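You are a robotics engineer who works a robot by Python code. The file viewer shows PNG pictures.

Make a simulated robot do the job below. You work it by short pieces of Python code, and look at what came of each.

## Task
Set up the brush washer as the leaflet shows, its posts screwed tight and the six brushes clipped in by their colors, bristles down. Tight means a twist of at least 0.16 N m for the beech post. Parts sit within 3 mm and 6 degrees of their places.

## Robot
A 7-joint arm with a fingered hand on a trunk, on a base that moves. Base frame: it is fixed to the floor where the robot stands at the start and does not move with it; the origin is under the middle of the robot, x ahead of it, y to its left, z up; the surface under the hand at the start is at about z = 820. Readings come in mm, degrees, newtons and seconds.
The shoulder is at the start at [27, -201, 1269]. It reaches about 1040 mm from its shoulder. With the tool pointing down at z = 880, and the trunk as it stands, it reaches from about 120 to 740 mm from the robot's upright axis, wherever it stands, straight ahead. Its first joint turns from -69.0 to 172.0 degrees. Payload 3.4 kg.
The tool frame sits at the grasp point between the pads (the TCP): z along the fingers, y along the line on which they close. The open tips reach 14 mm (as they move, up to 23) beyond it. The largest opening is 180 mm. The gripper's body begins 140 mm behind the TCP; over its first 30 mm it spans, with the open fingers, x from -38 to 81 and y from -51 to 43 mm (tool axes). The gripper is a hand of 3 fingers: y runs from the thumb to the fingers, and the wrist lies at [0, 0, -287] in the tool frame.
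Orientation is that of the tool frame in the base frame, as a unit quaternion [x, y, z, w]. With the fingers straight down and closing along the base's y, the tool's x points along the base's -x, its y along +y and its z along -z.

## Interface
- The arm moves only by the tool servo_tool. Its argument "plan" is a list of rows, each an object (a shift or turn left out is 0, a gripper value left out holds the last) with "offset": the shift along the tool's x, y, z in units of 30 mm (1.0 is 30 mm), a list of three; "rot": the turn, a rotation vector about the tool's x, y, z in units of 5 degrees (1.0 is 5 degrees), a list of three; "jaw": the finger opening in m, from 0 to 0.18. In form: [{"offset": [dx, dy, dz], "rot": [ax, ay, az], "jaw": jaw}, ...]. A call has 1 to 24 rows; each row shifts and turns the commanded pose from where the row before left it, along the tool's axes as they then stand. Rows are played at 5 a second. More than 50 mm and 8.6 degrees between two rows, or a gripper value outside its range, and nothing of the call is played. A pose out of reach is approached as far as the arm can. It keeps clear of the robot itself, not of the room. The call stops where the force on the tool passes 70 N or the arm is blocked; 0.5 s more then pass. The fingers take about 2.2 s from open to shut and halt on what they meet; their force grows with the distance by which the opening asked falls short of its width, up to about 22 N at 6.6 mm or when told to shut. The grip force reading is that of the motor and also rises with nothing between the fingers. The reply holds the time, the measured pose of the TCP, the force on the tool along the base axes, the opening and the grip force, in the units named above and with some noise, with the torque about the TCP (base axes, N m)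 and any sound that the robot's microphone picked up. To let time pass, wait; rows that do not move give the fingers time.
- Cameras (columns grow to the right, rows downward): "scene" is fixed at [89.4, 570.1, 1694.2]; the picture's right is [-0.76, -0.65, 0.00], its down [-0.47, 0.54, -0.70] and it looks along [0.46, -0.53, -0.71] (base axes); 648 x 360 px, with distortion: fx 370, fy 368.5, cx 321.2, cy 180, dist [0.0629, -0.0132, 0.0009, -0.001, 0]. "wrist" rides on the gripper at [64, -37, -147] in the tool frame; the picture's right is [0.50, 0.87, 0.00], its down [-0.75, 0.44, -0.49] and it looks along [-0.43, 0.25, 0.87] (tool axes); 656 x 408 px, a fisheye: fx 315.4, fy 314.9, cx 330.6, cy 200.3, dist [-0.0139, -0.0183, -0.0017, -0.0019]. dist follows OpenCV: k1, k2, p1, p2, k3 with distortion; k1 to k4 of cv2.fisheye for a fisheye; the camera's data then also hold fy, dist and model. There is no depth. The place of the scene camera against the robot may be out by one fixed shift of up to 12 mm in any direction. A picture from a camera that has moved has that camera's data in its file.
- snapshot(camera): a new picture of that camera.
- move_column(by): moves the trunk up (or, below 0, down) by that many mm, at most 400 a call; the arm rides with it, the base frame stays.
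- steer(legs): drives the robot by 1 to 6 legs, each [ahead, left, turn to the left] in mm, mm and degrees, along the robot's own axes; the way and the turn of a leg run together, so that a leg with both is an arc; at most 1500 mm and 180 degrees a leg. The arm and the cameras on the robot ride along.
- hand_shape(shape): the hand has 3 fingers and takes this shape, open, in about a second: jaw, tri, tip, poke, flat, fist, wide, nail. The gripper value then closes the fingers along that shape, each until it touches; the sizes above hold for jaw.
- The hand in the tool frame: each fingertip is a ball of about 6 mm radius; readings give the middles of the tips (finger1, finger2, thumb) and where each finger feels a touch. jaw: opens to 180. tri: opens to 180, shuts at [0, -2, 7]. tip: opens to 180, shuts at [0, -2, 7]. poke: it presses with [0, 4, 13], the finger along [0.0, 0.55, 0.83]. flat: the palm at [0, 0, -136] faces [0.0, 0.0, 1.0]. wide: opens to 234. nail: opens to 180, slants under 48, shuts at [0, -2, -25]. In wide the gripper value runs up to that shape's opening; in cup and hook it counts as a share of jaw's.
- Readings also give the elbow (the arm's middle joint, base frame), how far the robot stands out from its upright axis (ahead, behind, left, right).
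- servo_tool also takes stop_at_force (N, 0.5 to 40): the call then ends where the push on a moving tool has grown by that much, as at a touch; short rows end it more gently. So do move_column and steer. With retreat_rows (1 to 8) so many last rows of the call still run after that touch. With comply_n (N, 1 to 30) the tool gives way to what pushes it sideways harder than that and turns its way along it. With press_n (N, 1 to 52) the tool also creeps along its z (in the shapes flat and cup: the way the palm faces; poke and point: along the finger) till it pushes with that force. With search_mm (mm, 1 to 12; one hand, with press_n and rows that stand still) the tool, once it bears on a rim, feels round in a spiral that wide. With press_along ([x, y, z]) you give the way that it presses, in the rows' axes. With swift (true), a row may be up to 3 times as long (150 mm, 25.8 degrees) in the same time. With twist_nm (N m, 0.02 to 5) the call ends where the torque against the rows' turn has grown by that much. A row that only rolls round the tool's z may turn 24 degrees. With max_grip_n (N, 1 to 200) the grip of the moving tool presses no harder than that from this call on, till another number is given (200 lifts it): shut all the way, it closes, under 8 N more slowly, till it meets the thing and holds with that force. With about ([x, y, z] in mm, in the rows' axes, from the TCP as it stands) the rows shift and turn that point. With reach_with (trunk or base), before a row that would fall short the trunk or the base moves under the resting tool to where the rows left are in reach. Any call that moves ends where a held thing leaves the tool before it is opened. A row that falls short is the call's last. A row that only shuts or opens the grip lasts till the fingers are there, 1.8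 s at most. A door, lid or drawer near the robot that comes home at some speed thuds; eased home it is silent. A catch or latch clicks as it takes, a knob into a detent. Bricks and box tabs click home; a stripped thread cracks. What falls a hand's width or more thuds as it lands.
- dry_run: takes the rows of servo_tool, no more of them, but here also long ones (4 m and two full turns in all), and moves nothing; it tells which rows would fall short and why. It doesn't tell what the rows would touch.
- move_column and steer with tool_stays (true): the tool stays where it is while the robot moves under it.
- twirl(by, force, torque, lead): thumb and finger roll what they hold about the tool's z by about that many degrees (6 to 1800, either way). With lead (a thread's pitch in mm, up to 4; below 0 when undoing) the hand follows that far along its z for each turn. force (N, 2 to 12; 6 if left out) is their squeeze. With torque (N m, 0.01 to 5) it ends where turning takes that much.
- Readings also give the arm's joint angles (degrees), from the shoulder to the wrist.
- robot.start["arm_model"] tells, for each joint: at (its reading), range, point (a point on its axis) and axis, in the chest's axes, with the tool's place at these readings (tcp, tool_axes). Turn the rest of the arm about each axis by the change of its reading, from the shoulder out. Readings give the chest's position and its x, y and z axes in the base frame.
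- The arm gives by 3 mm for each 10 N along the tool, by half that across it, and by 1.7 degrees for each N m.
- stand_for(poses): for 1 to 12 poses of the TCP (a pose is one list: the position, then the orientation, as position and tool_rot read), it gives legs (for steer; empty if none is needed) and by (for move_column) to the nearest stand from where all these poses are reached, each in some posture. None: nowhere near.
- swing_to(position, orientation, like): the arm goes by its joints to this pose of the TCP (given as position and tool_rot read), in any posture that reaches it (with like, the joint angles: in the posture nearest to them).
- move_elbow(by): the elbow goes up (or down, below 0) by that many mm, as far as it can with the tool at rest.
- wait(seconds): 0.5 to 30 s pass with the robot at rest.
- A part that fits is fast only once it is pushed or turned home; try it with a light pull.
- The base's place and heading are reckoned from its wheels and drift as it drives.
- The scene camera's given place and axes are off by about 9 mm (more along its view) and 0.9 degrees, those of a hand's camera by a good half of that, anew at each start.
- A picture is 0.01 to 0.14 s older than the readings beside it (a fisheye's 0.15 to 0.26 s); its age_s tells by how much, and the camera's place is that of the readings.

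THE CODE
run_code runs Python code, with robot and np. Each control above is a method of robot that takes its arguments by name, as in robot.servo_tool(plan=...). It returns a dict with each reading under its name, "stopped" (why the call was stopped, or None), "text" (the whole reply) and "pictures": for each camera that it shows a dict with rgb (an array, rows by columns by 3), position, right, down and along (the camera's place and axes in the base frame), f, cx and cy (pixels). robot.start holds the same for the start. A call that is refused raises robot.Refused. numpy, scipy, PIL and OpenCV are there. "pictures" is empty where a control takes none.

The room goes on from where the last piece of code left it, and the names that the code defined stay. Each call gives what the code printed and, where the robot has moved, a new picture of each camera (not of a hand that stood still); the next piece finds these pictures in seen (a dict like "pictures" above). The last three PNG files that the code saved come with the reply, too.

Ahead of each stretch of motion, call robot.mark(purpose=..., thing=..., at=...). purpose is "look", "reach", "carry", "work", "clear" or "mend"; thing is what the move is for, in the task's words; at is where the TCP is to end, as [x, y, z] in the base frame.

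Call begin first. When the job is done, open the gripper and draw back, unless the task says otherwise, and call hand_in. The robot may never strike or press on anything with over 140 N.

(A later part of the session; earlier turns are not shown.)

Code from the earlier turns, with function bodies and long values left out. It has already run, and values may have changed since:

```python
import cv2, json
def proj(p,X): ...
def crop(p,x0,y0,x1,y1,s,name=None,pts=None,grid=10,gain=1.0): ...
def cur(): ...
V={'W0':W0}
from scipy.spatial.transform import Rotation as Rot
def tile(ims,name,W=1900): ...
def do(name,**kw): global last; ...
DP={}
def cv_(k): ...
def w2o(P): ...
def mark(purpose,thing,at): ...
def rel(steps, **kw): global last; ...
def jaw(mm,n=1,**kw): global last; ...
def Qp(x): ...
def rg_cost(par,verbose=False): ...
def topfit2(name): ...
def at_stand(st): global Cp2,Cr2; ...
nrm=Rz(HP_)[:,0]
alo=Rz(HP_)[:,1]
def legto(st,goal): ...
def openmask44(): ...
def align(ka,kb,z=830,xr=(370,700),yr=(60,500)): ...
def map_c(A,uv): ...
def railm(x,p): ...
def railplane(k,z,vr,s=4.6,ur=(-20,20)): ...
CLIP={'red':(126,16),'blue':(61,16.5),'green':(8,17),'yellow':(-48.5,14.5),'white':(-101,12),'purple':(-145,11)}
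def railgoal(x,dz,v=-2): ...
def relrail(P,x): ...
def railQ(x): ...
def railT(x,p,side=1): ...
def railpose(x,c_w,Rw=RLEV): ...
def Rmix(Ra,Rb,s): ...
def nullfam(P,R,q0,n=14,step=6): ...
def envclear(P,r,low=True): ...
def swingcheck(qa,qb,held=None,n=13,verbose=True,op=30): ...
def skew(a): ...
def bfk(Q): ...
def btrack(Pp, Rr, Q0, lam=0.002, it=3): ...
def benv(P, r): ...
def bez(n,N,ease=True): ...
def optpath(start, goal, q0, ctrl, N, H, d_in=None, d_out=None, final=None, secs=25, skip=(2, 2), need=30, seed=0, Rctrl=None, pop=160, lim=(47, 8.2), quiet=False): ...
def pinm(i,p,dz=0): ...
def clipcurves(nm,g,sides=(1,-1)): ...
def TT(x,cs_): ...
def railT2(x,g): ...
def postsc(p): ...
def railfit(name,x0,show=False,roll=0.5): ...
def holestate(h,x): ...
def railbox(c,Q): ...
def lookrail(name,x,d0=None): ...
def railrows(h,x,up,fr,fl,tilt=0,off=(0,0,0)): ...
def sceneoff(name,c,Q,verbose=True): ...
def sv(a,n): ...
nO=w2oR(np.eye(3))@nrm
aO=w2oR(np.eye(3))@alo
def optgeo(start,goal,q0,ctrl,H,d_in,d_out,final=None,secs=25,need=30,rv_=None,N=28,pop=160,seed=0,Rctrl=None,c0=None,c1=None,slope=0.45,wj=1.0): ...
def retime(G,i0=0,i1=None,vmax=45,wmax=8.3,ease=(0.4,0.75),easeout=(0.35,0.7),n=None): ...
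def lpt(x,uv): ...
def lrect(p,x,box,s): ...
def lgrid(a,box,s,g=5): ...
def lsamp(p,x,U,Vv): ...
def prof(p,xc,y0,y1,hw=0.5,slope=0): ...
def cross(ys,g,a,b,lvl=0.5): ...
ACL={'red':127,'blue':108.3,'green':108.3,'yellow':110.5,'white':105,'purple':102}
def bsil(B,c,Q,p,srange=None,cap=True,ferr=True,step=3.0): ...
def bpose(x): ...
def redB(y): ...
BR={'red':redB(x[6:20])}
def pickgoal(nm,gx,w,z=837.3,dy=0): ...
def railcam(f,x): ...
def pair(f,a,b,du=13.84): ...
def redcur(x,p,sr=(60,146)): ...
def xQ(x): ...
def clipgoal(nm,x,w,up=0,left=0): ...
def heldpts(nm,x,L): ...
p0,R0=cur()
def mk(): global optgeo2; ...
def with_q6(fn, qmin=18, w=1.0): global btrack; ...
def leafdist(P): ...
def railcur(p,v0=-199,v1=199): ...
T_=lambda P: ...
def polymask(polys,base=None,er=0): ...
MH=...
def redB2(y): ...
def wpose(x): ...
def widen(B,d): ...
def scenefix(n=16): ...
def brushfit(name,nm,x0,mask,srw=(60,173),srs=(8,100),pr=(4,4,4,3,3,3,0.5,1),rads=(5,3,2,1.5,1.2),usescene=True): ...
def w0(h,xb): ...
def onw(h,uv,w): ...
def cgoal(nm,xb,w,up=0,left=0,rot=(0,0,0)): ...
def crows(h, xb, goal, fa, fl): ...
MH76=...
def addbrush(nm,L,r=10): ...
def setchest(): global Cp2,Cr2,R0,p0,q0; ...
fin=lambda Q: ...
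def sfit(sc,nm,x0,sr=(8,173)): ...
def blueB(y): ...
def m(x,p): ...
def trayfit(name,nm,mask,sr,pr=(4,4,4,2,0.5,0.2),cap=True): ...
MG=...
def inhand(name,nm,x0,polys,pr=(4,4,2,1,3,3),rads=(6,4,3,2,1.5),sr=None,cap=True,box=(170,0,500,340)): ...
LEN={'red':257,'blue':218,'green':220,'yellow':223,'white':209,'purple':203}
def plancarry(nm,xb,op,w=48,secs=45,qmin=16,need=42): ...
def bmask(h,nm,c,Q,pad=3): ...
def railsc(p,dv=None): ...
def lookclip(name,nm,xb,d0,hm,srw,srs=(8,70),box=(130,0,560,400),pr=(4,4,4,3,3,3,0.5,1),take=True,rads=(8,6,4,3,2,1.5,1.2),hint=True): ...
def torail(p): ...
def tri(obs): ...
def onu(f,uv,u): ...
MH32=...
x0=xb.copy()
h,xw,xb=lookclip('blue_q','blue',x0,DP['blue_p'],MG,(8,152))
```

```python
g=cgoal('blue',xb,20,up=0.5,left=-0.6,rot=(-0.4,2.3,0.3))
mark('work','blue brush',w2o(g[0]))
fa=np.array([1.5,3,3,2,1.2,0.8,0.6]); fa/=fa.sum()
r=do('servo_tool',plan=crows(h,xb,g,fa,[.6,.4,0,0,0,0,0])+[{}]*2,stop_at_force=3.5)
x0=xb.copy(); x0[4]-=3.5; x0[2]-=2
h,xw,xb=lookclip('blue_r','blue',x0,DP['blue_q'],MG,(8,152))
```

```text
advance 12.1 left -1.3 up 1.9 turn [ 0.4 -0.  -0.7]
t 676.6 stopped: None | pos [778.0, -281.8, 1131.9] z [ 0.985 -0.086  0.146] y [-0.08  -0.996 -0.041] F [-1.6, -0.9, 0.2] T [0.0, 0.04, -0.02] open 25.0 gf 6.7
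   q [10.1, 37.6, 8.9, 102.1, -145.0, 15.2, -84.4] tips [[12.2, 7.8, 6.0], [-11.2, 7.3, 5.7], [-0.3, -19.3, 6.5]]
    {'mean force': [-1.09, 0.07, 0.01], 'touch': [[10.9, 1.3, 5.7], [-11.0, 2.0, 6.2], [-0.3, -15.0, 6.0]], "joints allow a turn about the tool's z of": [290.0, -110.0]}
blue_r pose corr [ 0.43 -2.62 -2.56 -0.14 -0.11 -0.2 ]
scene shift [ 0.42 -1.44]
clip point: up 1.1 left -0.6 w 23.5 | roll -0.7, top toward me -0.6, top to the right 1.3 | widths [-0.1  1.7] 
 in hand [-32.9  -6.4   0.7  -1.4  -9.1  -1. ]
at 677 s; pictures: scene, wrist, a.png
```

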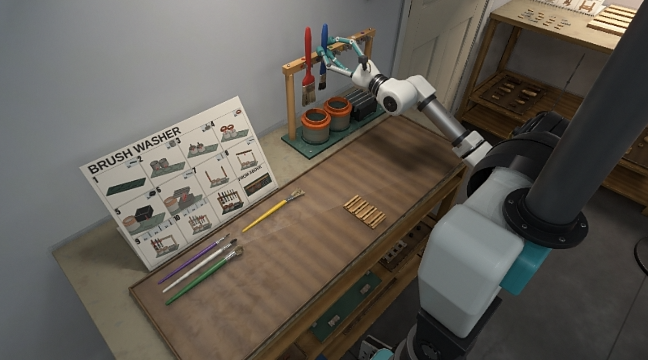

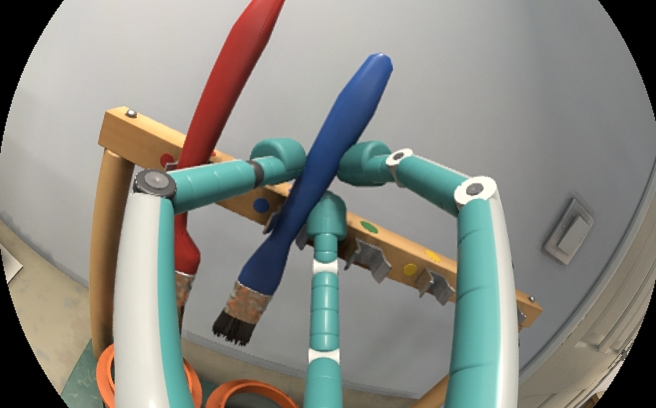

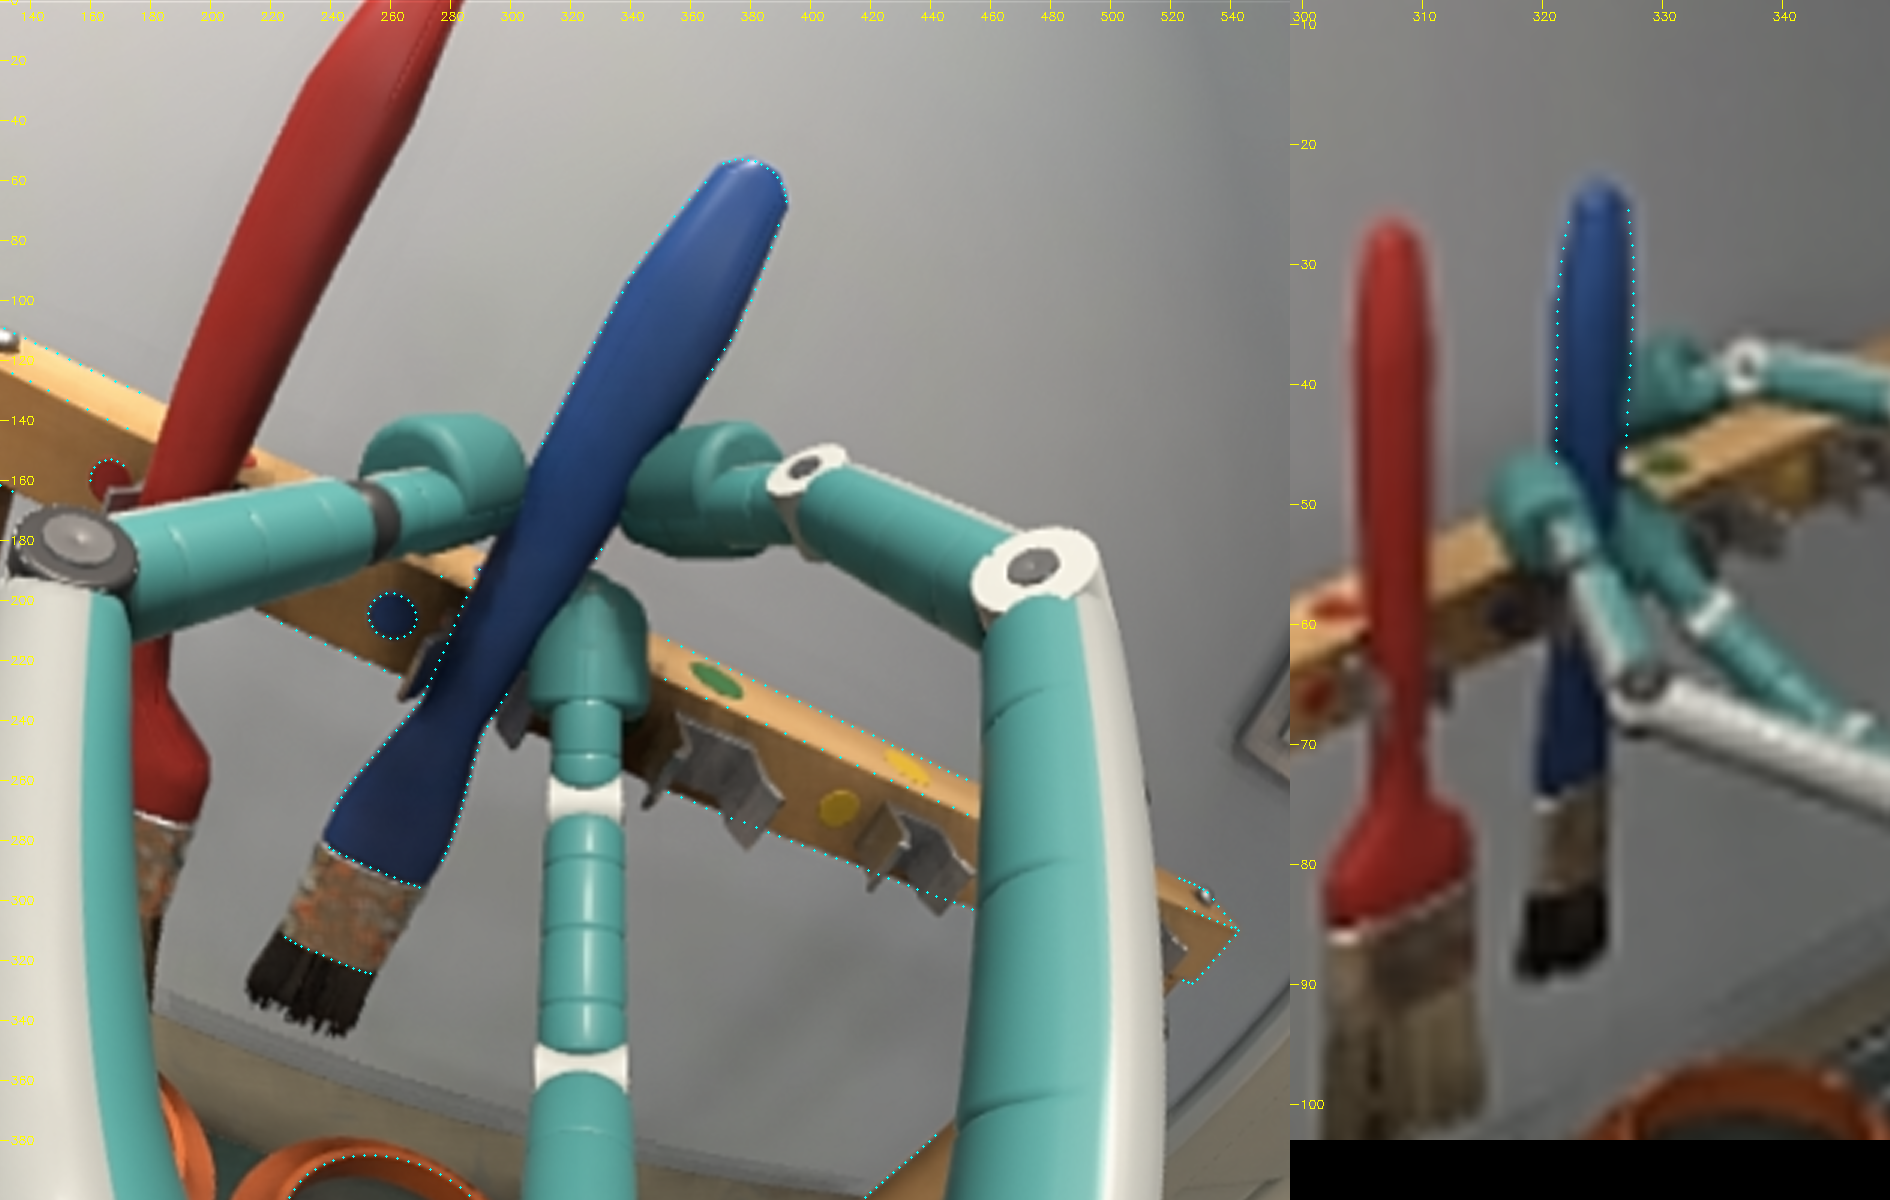

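```python
import inspect
print(BR['blue']); print(CLIP,ACL,LEN)
pw=robot.snapshot(camera='wrist'); ps=robot.snapshot(camera='scene')
from PIL import Image
a=pw['pictures']['wrist']['rgb']; b=ps['pictures']['scene']['rgb']
Image.fromarray(a).resize((1312,816),Image.LANCZOS).save('a.png')
Image.fromarray(b).resize((1296,720),Image.LANCZOS).save('b.png')
```

```text
{'a': 107.3, 's': array([  6.,  28.,  60.,  90., 116., 130., 145., 154.]), 'b': array([ 6.99528137, 10.26567706,  9.61306752,  8.62859518,  6.97451882,
        9.41642456, 12.35051827, 12.92063233]), 'c': array([2.93067928, 3.82616461, 3.90757237, 3.90757237, 3.90757237,
       4.37162124, 4.86881646, 5.0345482 ]), 'f': [(np.float64(155.89126023849667), 12.3, np.float64(5.034548197825829), 5), (np.float64(185.46650328048955), 12.3, np.float64(5.034548197825829), 5)], 'smax': 152}
{'red': (125.0, 16), 'blue': (60.5, 16), 'green': (8.4, 17.5), 'yellow': (-47.7, 14.6), 'white': (-101, 12), 'purple': (-145, 11)} {'red': 127, 'blue': 107.3, 'green': 108.3, 'yellow': 110.5, 'white': 105, 'purple': 102} {'red': 257, 'blue': 218, 'green': 220, 'yellow': 223, 'white': 209, 'purple': 203}
at 677 s; pictures: a.png, b.png
```

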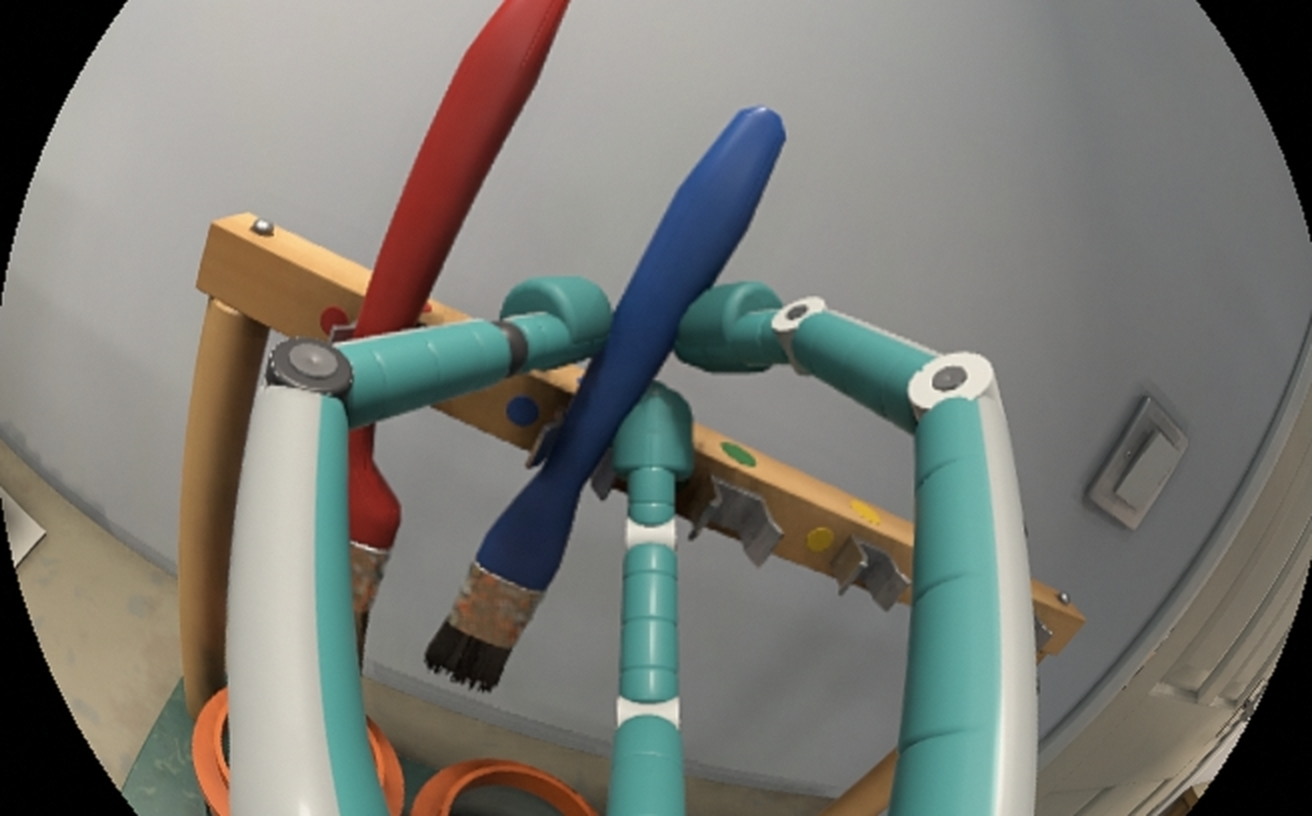

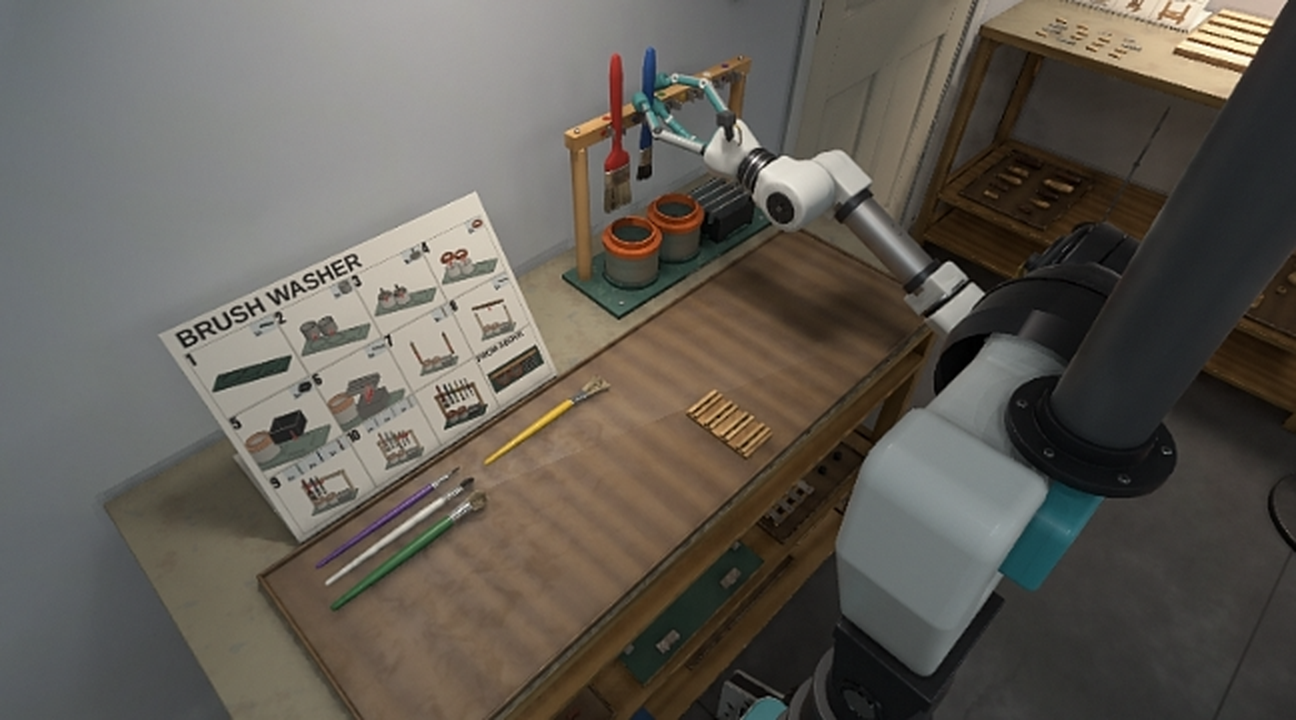

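```python
import sys
setchest()
mark('work','blue brush',p0+nO*1.6)
r=rel([nO*0.8,nO*0.8,[0,0,0],[0,0,0],[0,0,0],[0,0,0]],stop_at_force=4)
print(r['text'])
```

```text
t 678.0 stopped: None | pos [777.8, -282.1, 1135.3] z [ 0.985 -0.083  0.149] y [-0.078 -0.996 -0.041] F [-4.2, 0.5, 1.5] T [0.04, 0.0, 0.01] open 25.4 gf 6.7
   q [10.3, 37.9, 8.7, 101.9, -144.8, 15.0, -84.4] tips [[12.2, 7.8, 6.0], [-10.2, 5.9, 5.9], [-0.3, -19.3, 6.5]]
    {'mean force': [-4.0, 0.58, 0.84], 'touch': [[10.7, 2.2, 5.6], [-11.6, 2.2, 5.6], [0.4, -14.8, 5.9]], "joints allow a turn about the tool's z of": [290.0, -110.0], 'heard': 'snap'}
time_s: 678.0
position: [777.8, -282.1, 1135.3]
tool_rot: [0.651, -0.041, 0.758, 0.016]
force: [-4.2, 0.5, 1.5]
mean force: [-4.0, 0.58, 0.84]
wrist_torque: [0.04, 0.0, 0.01]
opening: 25.4
gripper_force: 6.7
shape: tip
fingertips: [[12.2, 7.8, 6.0], [-10.2, 5.9, 5.9], [-0.3, -19.3, 6.5]]
touch: [[10.7, 2.2, 5.6], [-11.6, 2.2, 5.6], [0.4, -14.8, 5.9]]
joint angles: [10.3, 37.9, 8.7, 101.9, -144.8, 15.0, -84.4]
elbow: [151.6, -272.5, 976.6]
joints allow a turn about the tool's z of: [290.0, -110.0]
trunk travel left (down, up): [-377.0, 166.0]
robot x, y, heading: [82.4, 173.4, -4.6]
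stands out: [743.0, 282.0, 252.0, 531.0]
chest position: [91.5, 166.3, 1271.1]
chest axes: [[0.9967, -0.0779, -0.0241], [0.078, 0.9969, 0.0048], [0.0237, -0.0067, 0.9997]]
heard: snap
at 678 s; pictures: scene, wrist
```

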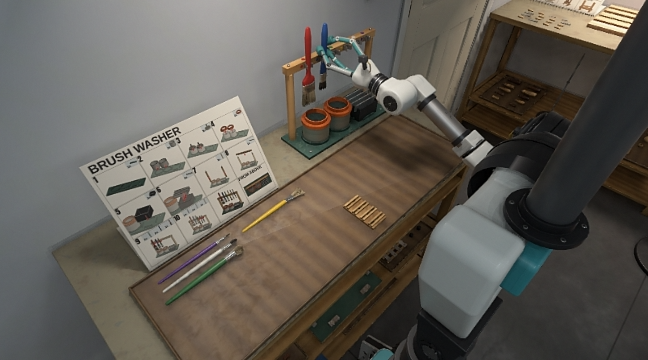

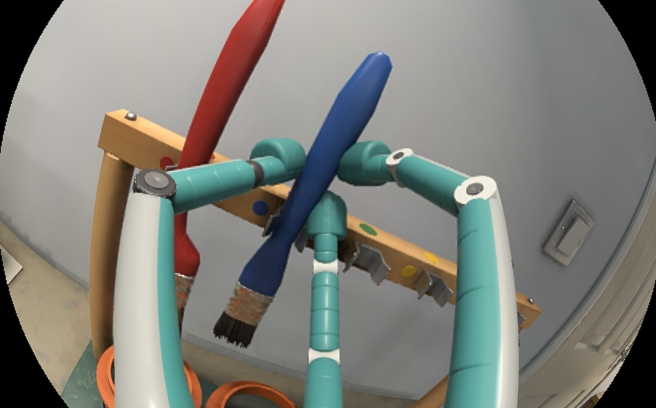

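```python
print(DP['blue_r'])
h,xw,xb2=lookclip('blue_s','blue',xb,DP['blue_r'],MG,(8,152))
print(h['T'][0], cv_('blue_r')['T'][0])
```

```text
[ 0.42971205 -2.62061191 -2.56119189 -0.13535613 -0.11297767 -0.20177535]
blue_s pose corr [-1.16 -2.3  -2.05 -0.08 -0.08 -0.23]
scene shift [ 0.38 -1.64]
clip point: up 3.0 left -0.6 w 24.3 | roll -0.6, top toward me -0.9, top to the right 0.8 | widths [-0.   1.6] 
 in hand [-32.6  -6.1   0.2  -1.3  -9.5  -1.5]
[ 778.03926493 -286.56678057 1131.68692006] [ 778.3885153  -286.84854799 1129.90740239]
at 678 s; pictures: a.png
```

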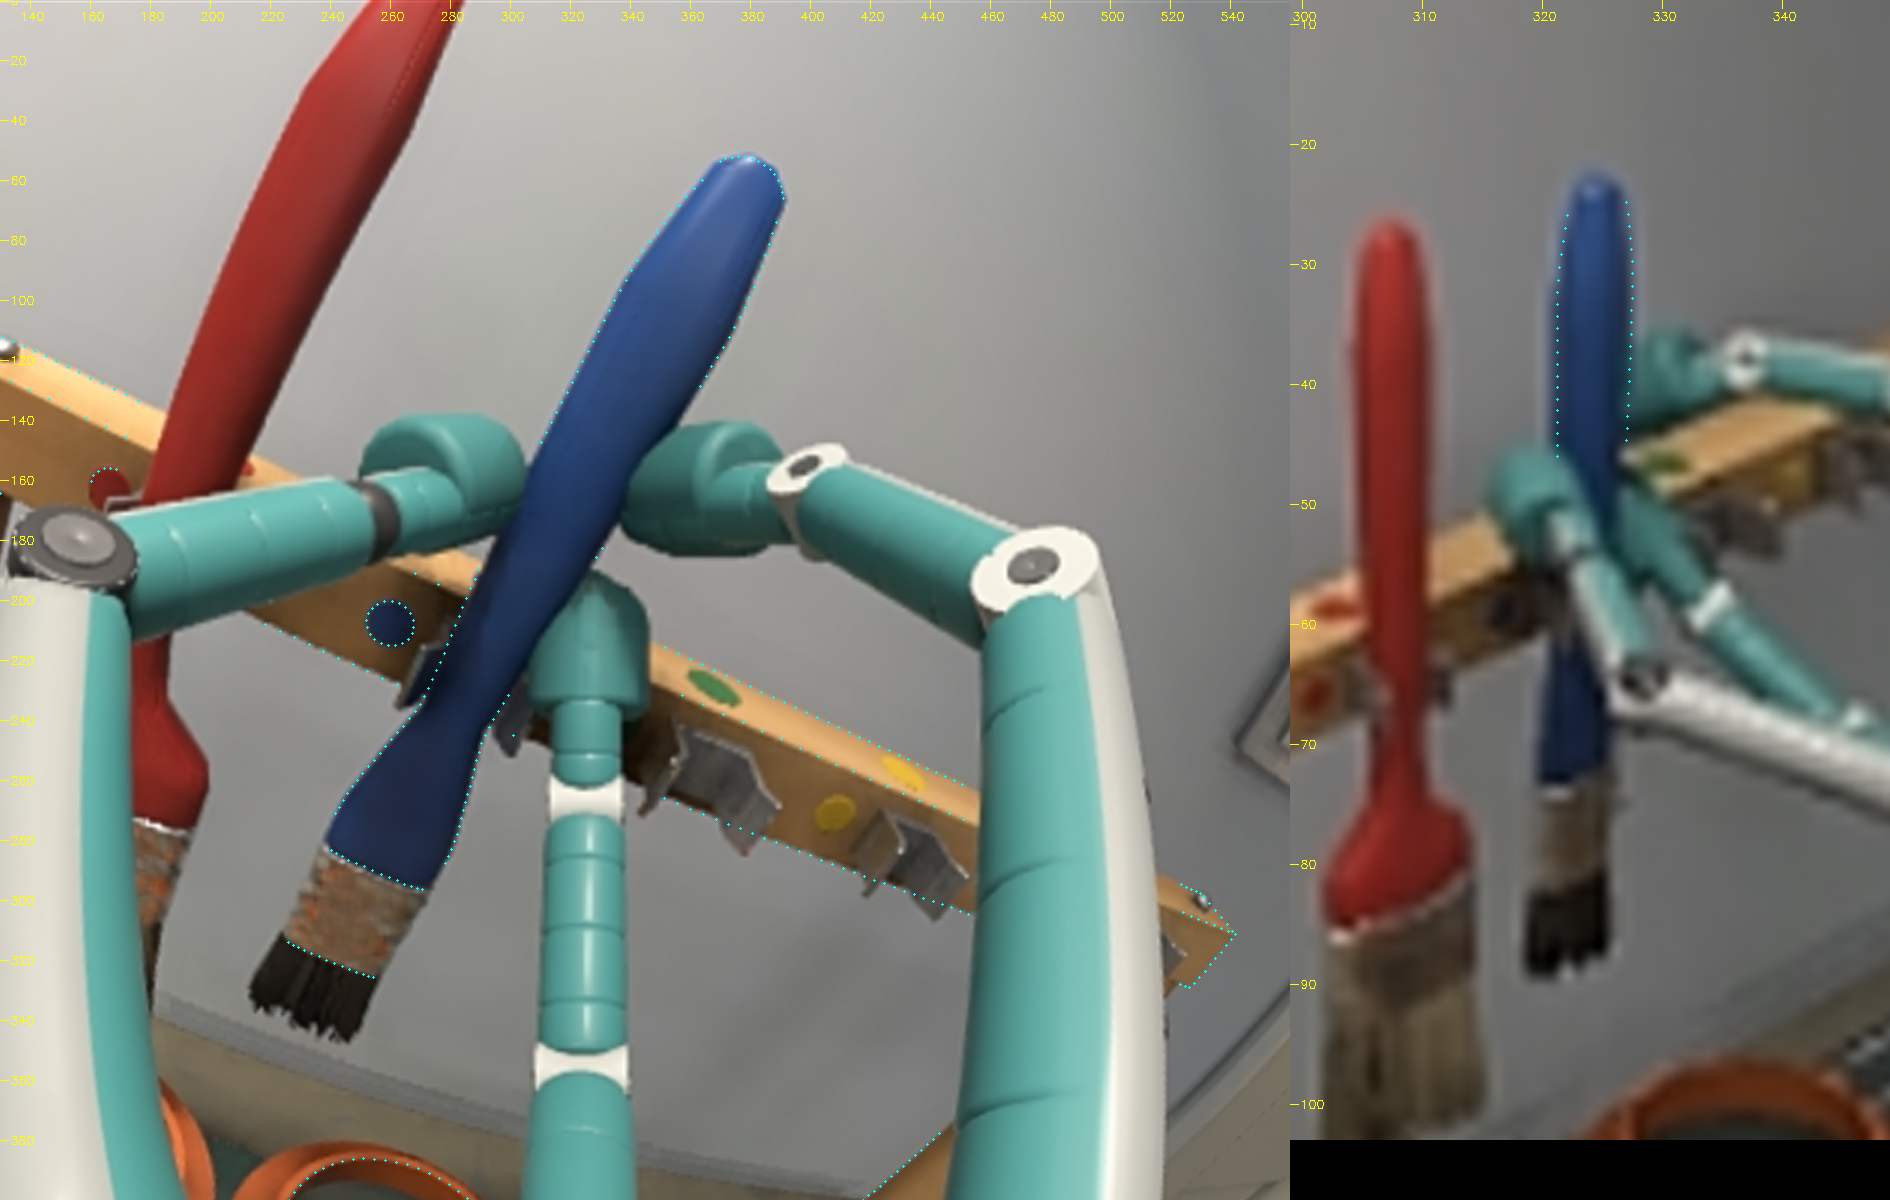

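```python
for k in V:
    if k.startswith(('blue','red')):
        rd=V[k].get('rd',{})
        print(k,rd.get('time_s'),rd.get('position'),'F',rd.get('mean force',rd.get('force')),'T',rd.get('wrist_torque'),'op',rd.get('opening'),rd.get('heard'),'chest',rd.get('chest position'),None if k not in DP else DP[k].round(1))
```

```text
red_a 617.3 [579.1, 160.5, 877.8] F [0.4, 0.4, -0.1] T [0.01, -0.01, 0.01] op 45.8 None chest [96.1, 168.7, 1268.8] None
red_b 619.7 [570.9, 164.9, 841.1] F [-0.2, -0.6, 0.1] T [-0.03, 0.0, 0.05] op 46.4 None chest [95.8, 168.8, 1268.8] None
red_g 621.3 [571.1, 165.7, 842.3] F [-0.3, -0.4, 0.7] T [0.03, -0.03, -0.04] op 18.8 None chest [96.1, 168.9, 1268.8] None
red_g2 621.8 [571.1, 165.6, 842.1] F [0.4, -0.25, 0.14] T [0.0, -0.03, 0.02] op 16.7 None chest [96.1, 168.9, 1268.8] None
red_l 623.1 [574.3, 165.2, 871.8] F [-0.1, -0.2, -0.9] T [0.04, -0.02, -0.02] op 17.3 None chest [96.1, 168.9, 1268.8] None
red_c 625.7 [572.0, 164.2, 841.7] F [0.2, -0.7, 0.0] T [0.01, 0.0, 0.01] op 83.7 None chest [96.0, 168.8, 1268.8] None
red_d 627.2 [564.9, 64.5, 841.0] F [0.4, 0.0, 0.3] T [0.02, -0.01, -0.01] op 83.7 None chest [94.8, 167.4, 1268.8] None
red_e 629.1 [565.7, 61.2, 841.3] F [0.08, -0.01, 0.08] T [0.0, 0.01, -0.05] op 64.9 None chest [94.8, 167.6, 1268.8] None
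red_f 630.2 [565.9, 61.2, 841.3] F [0.17, -0.11, 0.37] T [-0.03, 0.01, 0.01] op 60.4 None chest [94.9, 167.6, 1268.8] None
red_h 631.6 [565.8, 61.2, 841.1] F [-0.02, -0.26, 0.06] T [0.01, -0.03, -0.03] op 50.5 None chest [94.9, 167.6, 1268.8] None
red_i 637.0 [750.1, -216.1, 1032.2] F [-0.3, 0.0, -0.3] T [-0.05, 0.03, 0.0] op 51.5 None chest [93.3, 167.1, 1268.4] [ 1.8 -3.8 -2.  -0.3 -0.3 -0.4]
red_j 638.3 [772.8, -221.0, 1033.2] F [0.2, -0.3, -1.3] T [-0.01, -0.02, 0.04] op 51.6 None chest [93.4, 166.7, 1268.4] [-1.1 -0.8 -2.3 -0.2 -0.2 -0.4]
red_k 640.2 [782.9, -223.4, 1031.0] F [-1.6, -0.1, -2.5] T [-0.01, -0.03, -0.03] op 51.5 snap chest [93.2, 166.5, 1268.2] [ 1.2 -0.1 -2.6 -0.2 -0.4 -0.2]
red_s 641.9 [782.4, -222.4, 1030.5] F [1.1, 0.6, 0.3] T [0.0, -0.04, -0.03] op 76.8 None chest [93.4, 166.9, 1268.2] [ 1.3 -2.2 -1.7 -0.1 -0.3 -0.2]
blue_a 646.7 [571.8, 404.4, 861.7] F [-0.6, -0.1, 0.7] T [0.0, 0.02, -0.01] op 39.1 pop chest [95.0, 172.1, 1269.4] None
blue_b 648.7 [567.8, 402.7, 839.9] F [0.0, -0.4, -0.4] T [0.01, -0.01, 0.0] op 39.1 None chest [95.0, 172.0, 1269.4] None
blue_c 650.0 [567.3, 404.6, 839.9] F [-0.5, -1.1, 1.2] T [-0.03, -0.02, -0.03] op 39.1 None chest [94.8, 171.7, 1269.4] None
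blue_g 651.4 [567.5, 405.7, 838.2] F [0.35, 0.3, -0.35] T [-0.02, 0.02, 0.01] op 22.7 None chest [95.0, 172.0, 1269.4] None
blue_i 657.7 [752.8, -279.1, 1121.6] F [-0.3, -0.2, -0.2] T [0.02, 0.02, -0.02] op 22.7 None chest [93.2, 165.9, 1270.4] [-0.7 -2.6 -3.  -0.1 -0.  -0.1]
blue_j 659.3 [765.5, -277.4, 1125.1] F [-1.3, -0.3, 0.3] T [0.02, 0.05, 0.01] op 23.0 None chest [93.0, 166.1, 1270.4] [ 0.6 -2.4 -2.2 -0.1 -0.1 -0. ]
blue_k 660.7 [767.3, -278.2, 1124.1] F [-3.0, 2.1, -0.1] T [0.09, 0.05, 0.0] op 21.4 None chest [92.2, 167.2, 1269.8] [-0.2 -2.4 -1.3 -0.1 -0.1 -0.1]
blue_l 663.5 [778.0, -280.1, 1126.6] F [-1.9, 0.6, -1.5] T [-0.03, 0.09, 0.03] op 21.8 snap chest [91.9, 166.5, 1270.5] [ 0.2 -2.8 -2.2 -0.1 -0.1 -0.1]
blue_s 678.0 [777.8, -282.1, 1135.3] F [-4.0, 0.58, 0.84] T [0.04, 0.0, 0.01] op 25.4 snap chest [91.5, 166.3, 1271.1] [-1.2 -2.3 -2.  -0.1 -0.1 -0.2]
blue_m 666.0 [774.7, -278.0, 1136.7] F [-0.9, 0.5, -0.6] T [-0.01, -0.01, -0.02] op 31.4 None chest [92.3, 166.6, 1270.5] [ 0.9 -2.8 -1.9 -0.1 -0.  -0.1]
blue_n 669.1 [777.3, -279.1, 1132.2] F [-0.04, -1.2, 0.16] T [-0.02, -0.04, -0.01] op 22.8 pop chest [92.2, 166.4, 1270.5] [ 0.6 -2.  -1.9 -0.1  0.2 -0.1]
blue_o 671.4 [777.7, -279.6, 1130.7] F [-2.05, -0.77, 0.0] T [-0.01, 0.07, 0.01] op 26.0 None chest [91.9, 166.4, 1270.5] [ 0.1 -2.3 -1.8 -0.  -0.1 -0.1]
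blue_p 673.0 [779.3, -278.5, 1130.0] F [-1.95, -1.08, 1.23] T [0.02, 0.01, -0.01] op 24.7 None chest [91.8, 164.7, 1270.6] [ 0.  -2.9 -1.2 -0.   0.  -0.1]
blue_q 674.5 [767.6, -278.5, 1129.6] F [-0.61, -0.13, 0.15] T [-0.01, -0.02, -0.01] op 25.1 None chest [93.5, 165.8, 1271.4] [ 0.3 -2.4 -2.1 -0.2  0.  -0.1]
blue_r 676.6 [778.0, -281.8, 1131.9] F [-1.09, 0.07, 0.01] T [0.0, 0.04, -0.02] op 25.0 None chest [93.2, 165.9, 1271.4] [ 0.4 -2.6 -2.6 -0.1 -0.1 -0.2]
at 678 s; pictures: none, as the robot has not moved
```

```python
ks=[k for k in ['blue_j','blue_k','blue_l','blue_m','blue_n','blue_o','blue_p','blue_r','blue_s'] if 'sc' in V[k]]
print(ks)
def shiftto(a,b,box):
    x0,y0,x1,y1=box
    A=cv2.cvtColor(np.asarray(a,np.float32),cv2.COLOR_RGB2GRAY); B=cv2.cvtColor(np.asarray(b,np.float32),cv2.COLOR_RGB2GRAY)
    from scipy.optimize import least_squares
    from scipy.ndimage import map_coordinates
    yy,xx=np.mgrid[y0:y1,x0:x1]
    a3=np.asarray(a,np.float32); b3=np.asarray(b,np.float32)
    def f(d): return np.concatenate([(map_coordinates(b3[...,c],[yy+d[1],xx+d[0]],order=3)*d[2]-a3[y0:y1,x0:x1,c]).ravel() for c in range(3)])
    r=least_squares(f,[0,0,1.],diff_step=None,x_scale=[1,1,.1],loss='soft_l1',f_scale=4,jac='3-point')
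    return r.x[:2],np.sqrt(np.mean(r.fun**2))
from scipy.ndimage import map_coordinates
def shiftto(a,b,box,d0=(0,0)):
    x0,y0,x1,y1=box; a=np.asarray(a,np.float64); b=np.asarray(b,np.float64); yy,xx=np.mgrid[y0:y1,x0:x1]; d=np.array(d0,float)
    sub=b[max(0,y0-8):y1+8,x0-8:x1+8]; oy=max(0,y0-8); ox=x0-8
    g=lambda d:np.stack([map_coordinates(sub[...,c],[yy+d[1]-oy,xx+d[0]-ox],order=3) for c in range(3)],-1).ravel()
    A=a[y0:y1,x0:x1].ravel()
    for i in range(12):
        f=g(d); J=np.stack([(g(d+[.1,0])-g(d-[.1,0]))/.2,(g(d+[0,.1])-g(d-[0,.1]))/.2,f],1)
        s=np.linalg.lstsq(J,A-f,rcond=None)[0]; d=d+np.clip(s[:2],-.7,.7)
    return d,np.std(A-f-J@s)
ref=V['blue_s']['sc']['rgb']
for k in ks:
    b=V[k]['sc']['rgb']
    bg,_=shiftto(ref,b,(280,60,298,100)); bg2,_=shiftto(ref,b,(360,25,380,45))
    t,e1=shiftto(ref,b,(318,19,331,34)); f,e2=shiftto(ref,b,(316,76,328,92))
    print(k,'bg',bg.round(2),bg2.round(2),'top',(t-bg).round(2),round(e1,1),'bristles',(f-bg).round(2),round(e2,1))
sc=V['blue_s']['sc']; c,Q=wpose(xw)
for nm_,P in (('top',c+Q[:,0]*107),('bristle',c-Q[:,0]*100)):
    u=proj(sc,P)[0]; print(nm_,u.round(1),'per mm up',(proj(sc,P+[0,0,1])[0]-u).round(3),'left',(proj(sc,P+alo)[0]-u).round(3),'toward me',(proj(sc,P-nrm)[0]-u).round(3))
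tile([crop(V[k]['sc'],298,15,345,100,8,grid=10) for k in ks[-8:]],'a.png')
```

```text
['blue_j', 'blue_k', 'blue_l', 'blue_m', 'blue_n', 'blue_o', 'blue_p', 'blue_r', 'blue_s']
blue_j bg [0.03 0.02] [0.08 0.05] top [1.88 2.33] 4.3 bristles [1.2  0.92] 7.7
blue_k bg [0.04 0.01] [ 0.05 -0.01] top [1.63 1.99] 4.4 bristles [1.46 0.87] 9.4
blue_l bg [ 0.02 -0.02] [ 0.14 -0.11] top [-0.57 -0.68] 4.6 bristles [0.73 0.22] 7.4
blue_m bg [0.09 0.11] [ 0.36 -0.01] top [-0.34 -0.45] 4.9 bristles [0.55 0.23] 8.6
blue_n bg [0.07 0.11] [0.17 0.03] top [-1.85  0.85] 4.6 bristles [1.53 0.42] 9.8
blue_o bg [-0.    0.02] [0.1  0.01] top [-1.85  0.99] 4.3 bristles [1.53 0.95] 9.1
blue_p bg [-0.02  0.03] [0.08 0.03] top [-1.67  1.29] 4.5 bristles [1.29 1.03] 11.7
blue_r bg [0.03 0.03] [0.09 0.06] top [0.1  0.59] 2.5 bristles [-0.35  0.4 ] 8.1
blue_s bg [ 0. -0.] [-0. -0.] top [-0.  0.] 0.0 bristles [-0.  0.] 0.0
top [324.6  22.7] per mm up [ 0.007 -0.346] left [-0.245  0.098] toward me [0.237 0.11 ]
bristle [323.3  85.9] per mm up [ 0.005 -0.264] left [-0.216  0.109] toward me [0.208 0.12 ]
at 678 s; pictures: a.png
```

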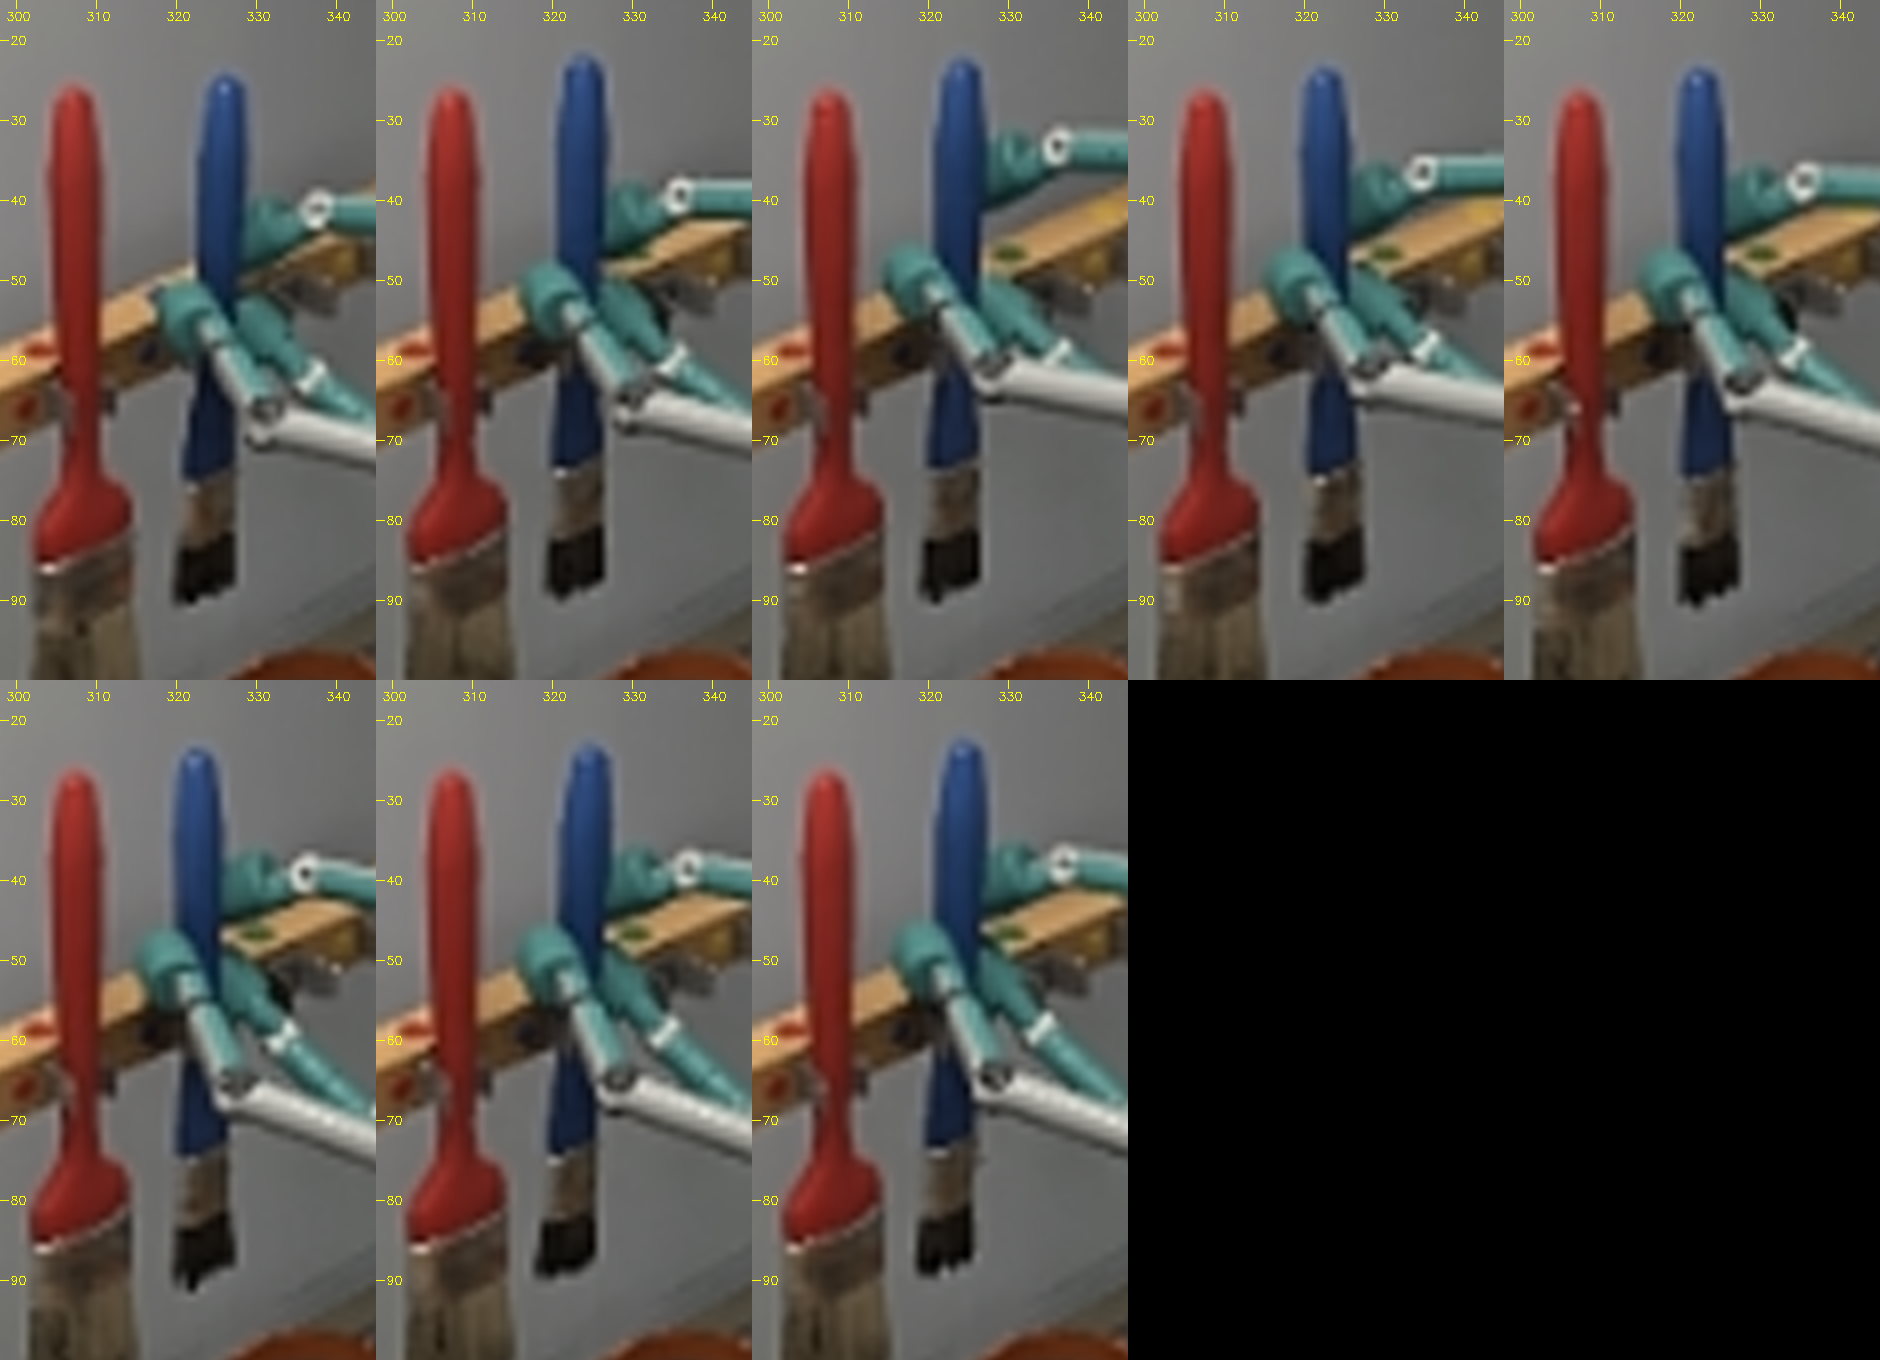

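```python
def xbfrom(name,xw_):
    h=cv_(name); t,R=h['T']; c,Q=wpose(xw_); return np.r_[R.T@(c-t),np.degrees(Rot.from_matrix(R.T@Q).as_rotvec())]
for k,hm,w_ in (('red_j',MH,31),('red_k',MH,21.3),('red_s',MH76,21.3)):
    x0=np.array([0,125,w_,0,0,0.])
    print(k,'sc' in V[k])
    if 'sc' in V[k]:
        hh,sc,x,xb_,m=brushfit(k,'red',x0,polymask(hm,er=1),srw=(60,173),srs=(8,100),rads=(8,5,3,2,1.5,1.2))
print(BR['red'])
print([k for k in V if 'leaf' in k or 'lf' in k or k.startswith('l')])
```

```text
red_j True
clip point: up 1.1 left 0.9 w 28.1 | roll -0.9, top toward me -1.7, top to the right 0.2 | widths [-0.   1.1] 
 in hand [ 68.  -12.   15.5  -4.6  -4.1   0.1]
red_k True
clip point: up -0.6 left 0.1 w 21.8 | roll -1.8, top toward me -0.5, top to the right 0.2 | widths [-0.   1.2] 
 in hand [ 67.9 -12.2  12.2  -6.9  -3.3   0.2]
red_s True
clip point: up 0.0 left -0.1 w 21.4 | roll 0.4, top toward me -2.2, top to the right 0.0 | widths [-0.   1.8] 
 in hand [ 68.5 -13.1  11.   -4.8  -4.9   0. ]
{'a': 127, 's': array([  6.,  30.,  60.,  95., 120., 134., 140., 147., 153., 160., 167.,
       175.]), 'b': array([ 6.15239436, 10.01542547,  9.75646097,  8.65243068,  7.50625049,
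        6.92632448,  7.60684878,  9.08842415, 15.09300096, 23.36866973,
       25.03800536, 24.94593366]), 'c': array([2.87947026, 3.83929369, 3.83929369, 3.83929369, 3.83929369,
       3.93236754, 4.4908107 , 5.14232772, 5.70077088, 6.3522879 ,
       7.00380492, 7.09687878]), 'f': [(np.float64(175.30762822932914), 23.5, np.float64(7.096878776774115), 6), (np.float64(205.2406150157848), 23.5, np.float64(7.096878776774115), 6)]}
[]
at 678 s; pictures: none, as the robot has not moved
```

```python
setchest()
mark('clear','blue brush',p0)
r=jaw(33,2)
h,xw,xb3=lookclip('blue_t','blue',xb2,DP['blue_s'],MH32,(8,152))
ref=V['blue_s']['sc']['rgb']
for k in ('blue_m','blue_t'):
    b=V[k]['sc']['rgb']
    bg,_=shiftto(ref,b,(280,60,298,100)); t,e1=shiftto(ref,b,(318,19,331,34)); f,e2=shiftto(ref,b,(316,76,328,92))
    print(k,'bg',bg.round(2),'top',(t-bg).round(2),round(e1,1),'bristles',(f-bg).round(2),round(e2,1))
```

```text
t 680.5 stopped: None | pos [777.3, -282.3, 1135.7] z [ 0.985 -0.087  0.149] y [-0.082 -0.996 -0.043] F [0.8, 0.4, 0.3] T [-0.03, 0.01, -0.01] open 32.8 gf 0.0
   q [10.1, 37.7, 9.1, 102.4, -144.9, 15.5, -84.4] tips [[18.5, 11.1, 7.0], [-19.1, 11.5, 6.7], [0.0, -23.0, 7.2]]
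    {'mean force': [-0.18, 0.08, 0.15], "joints allow a turn about the tool's z of": [290.0, -110.0]}
blue_t pose corr [ 0.55 -1.39 -2.32 -0.09 -0.02 -0.14]
scene shift [ 0.52 -1.26]
clip point: up 3.2 left -0.6 w 24.3 | roll -0.4, top toward me -0.8, top to the right 0.8 | widths [-0.   1.7] 
 in hand [-32.9  -6.4   0.1  -1.   -9.2  -1.5]
blue_m bg [0.09 0.11] top [-0.34 -0.45] 4.9 bristles [0.55 0.23] 8.6
blue_t bg [0.06 0.05] top [ 0.09 -0.02] 3.3 bristles [-0.04 -0.04] 3.5
at 680 s; pictures: scene, wrist, a.png
```

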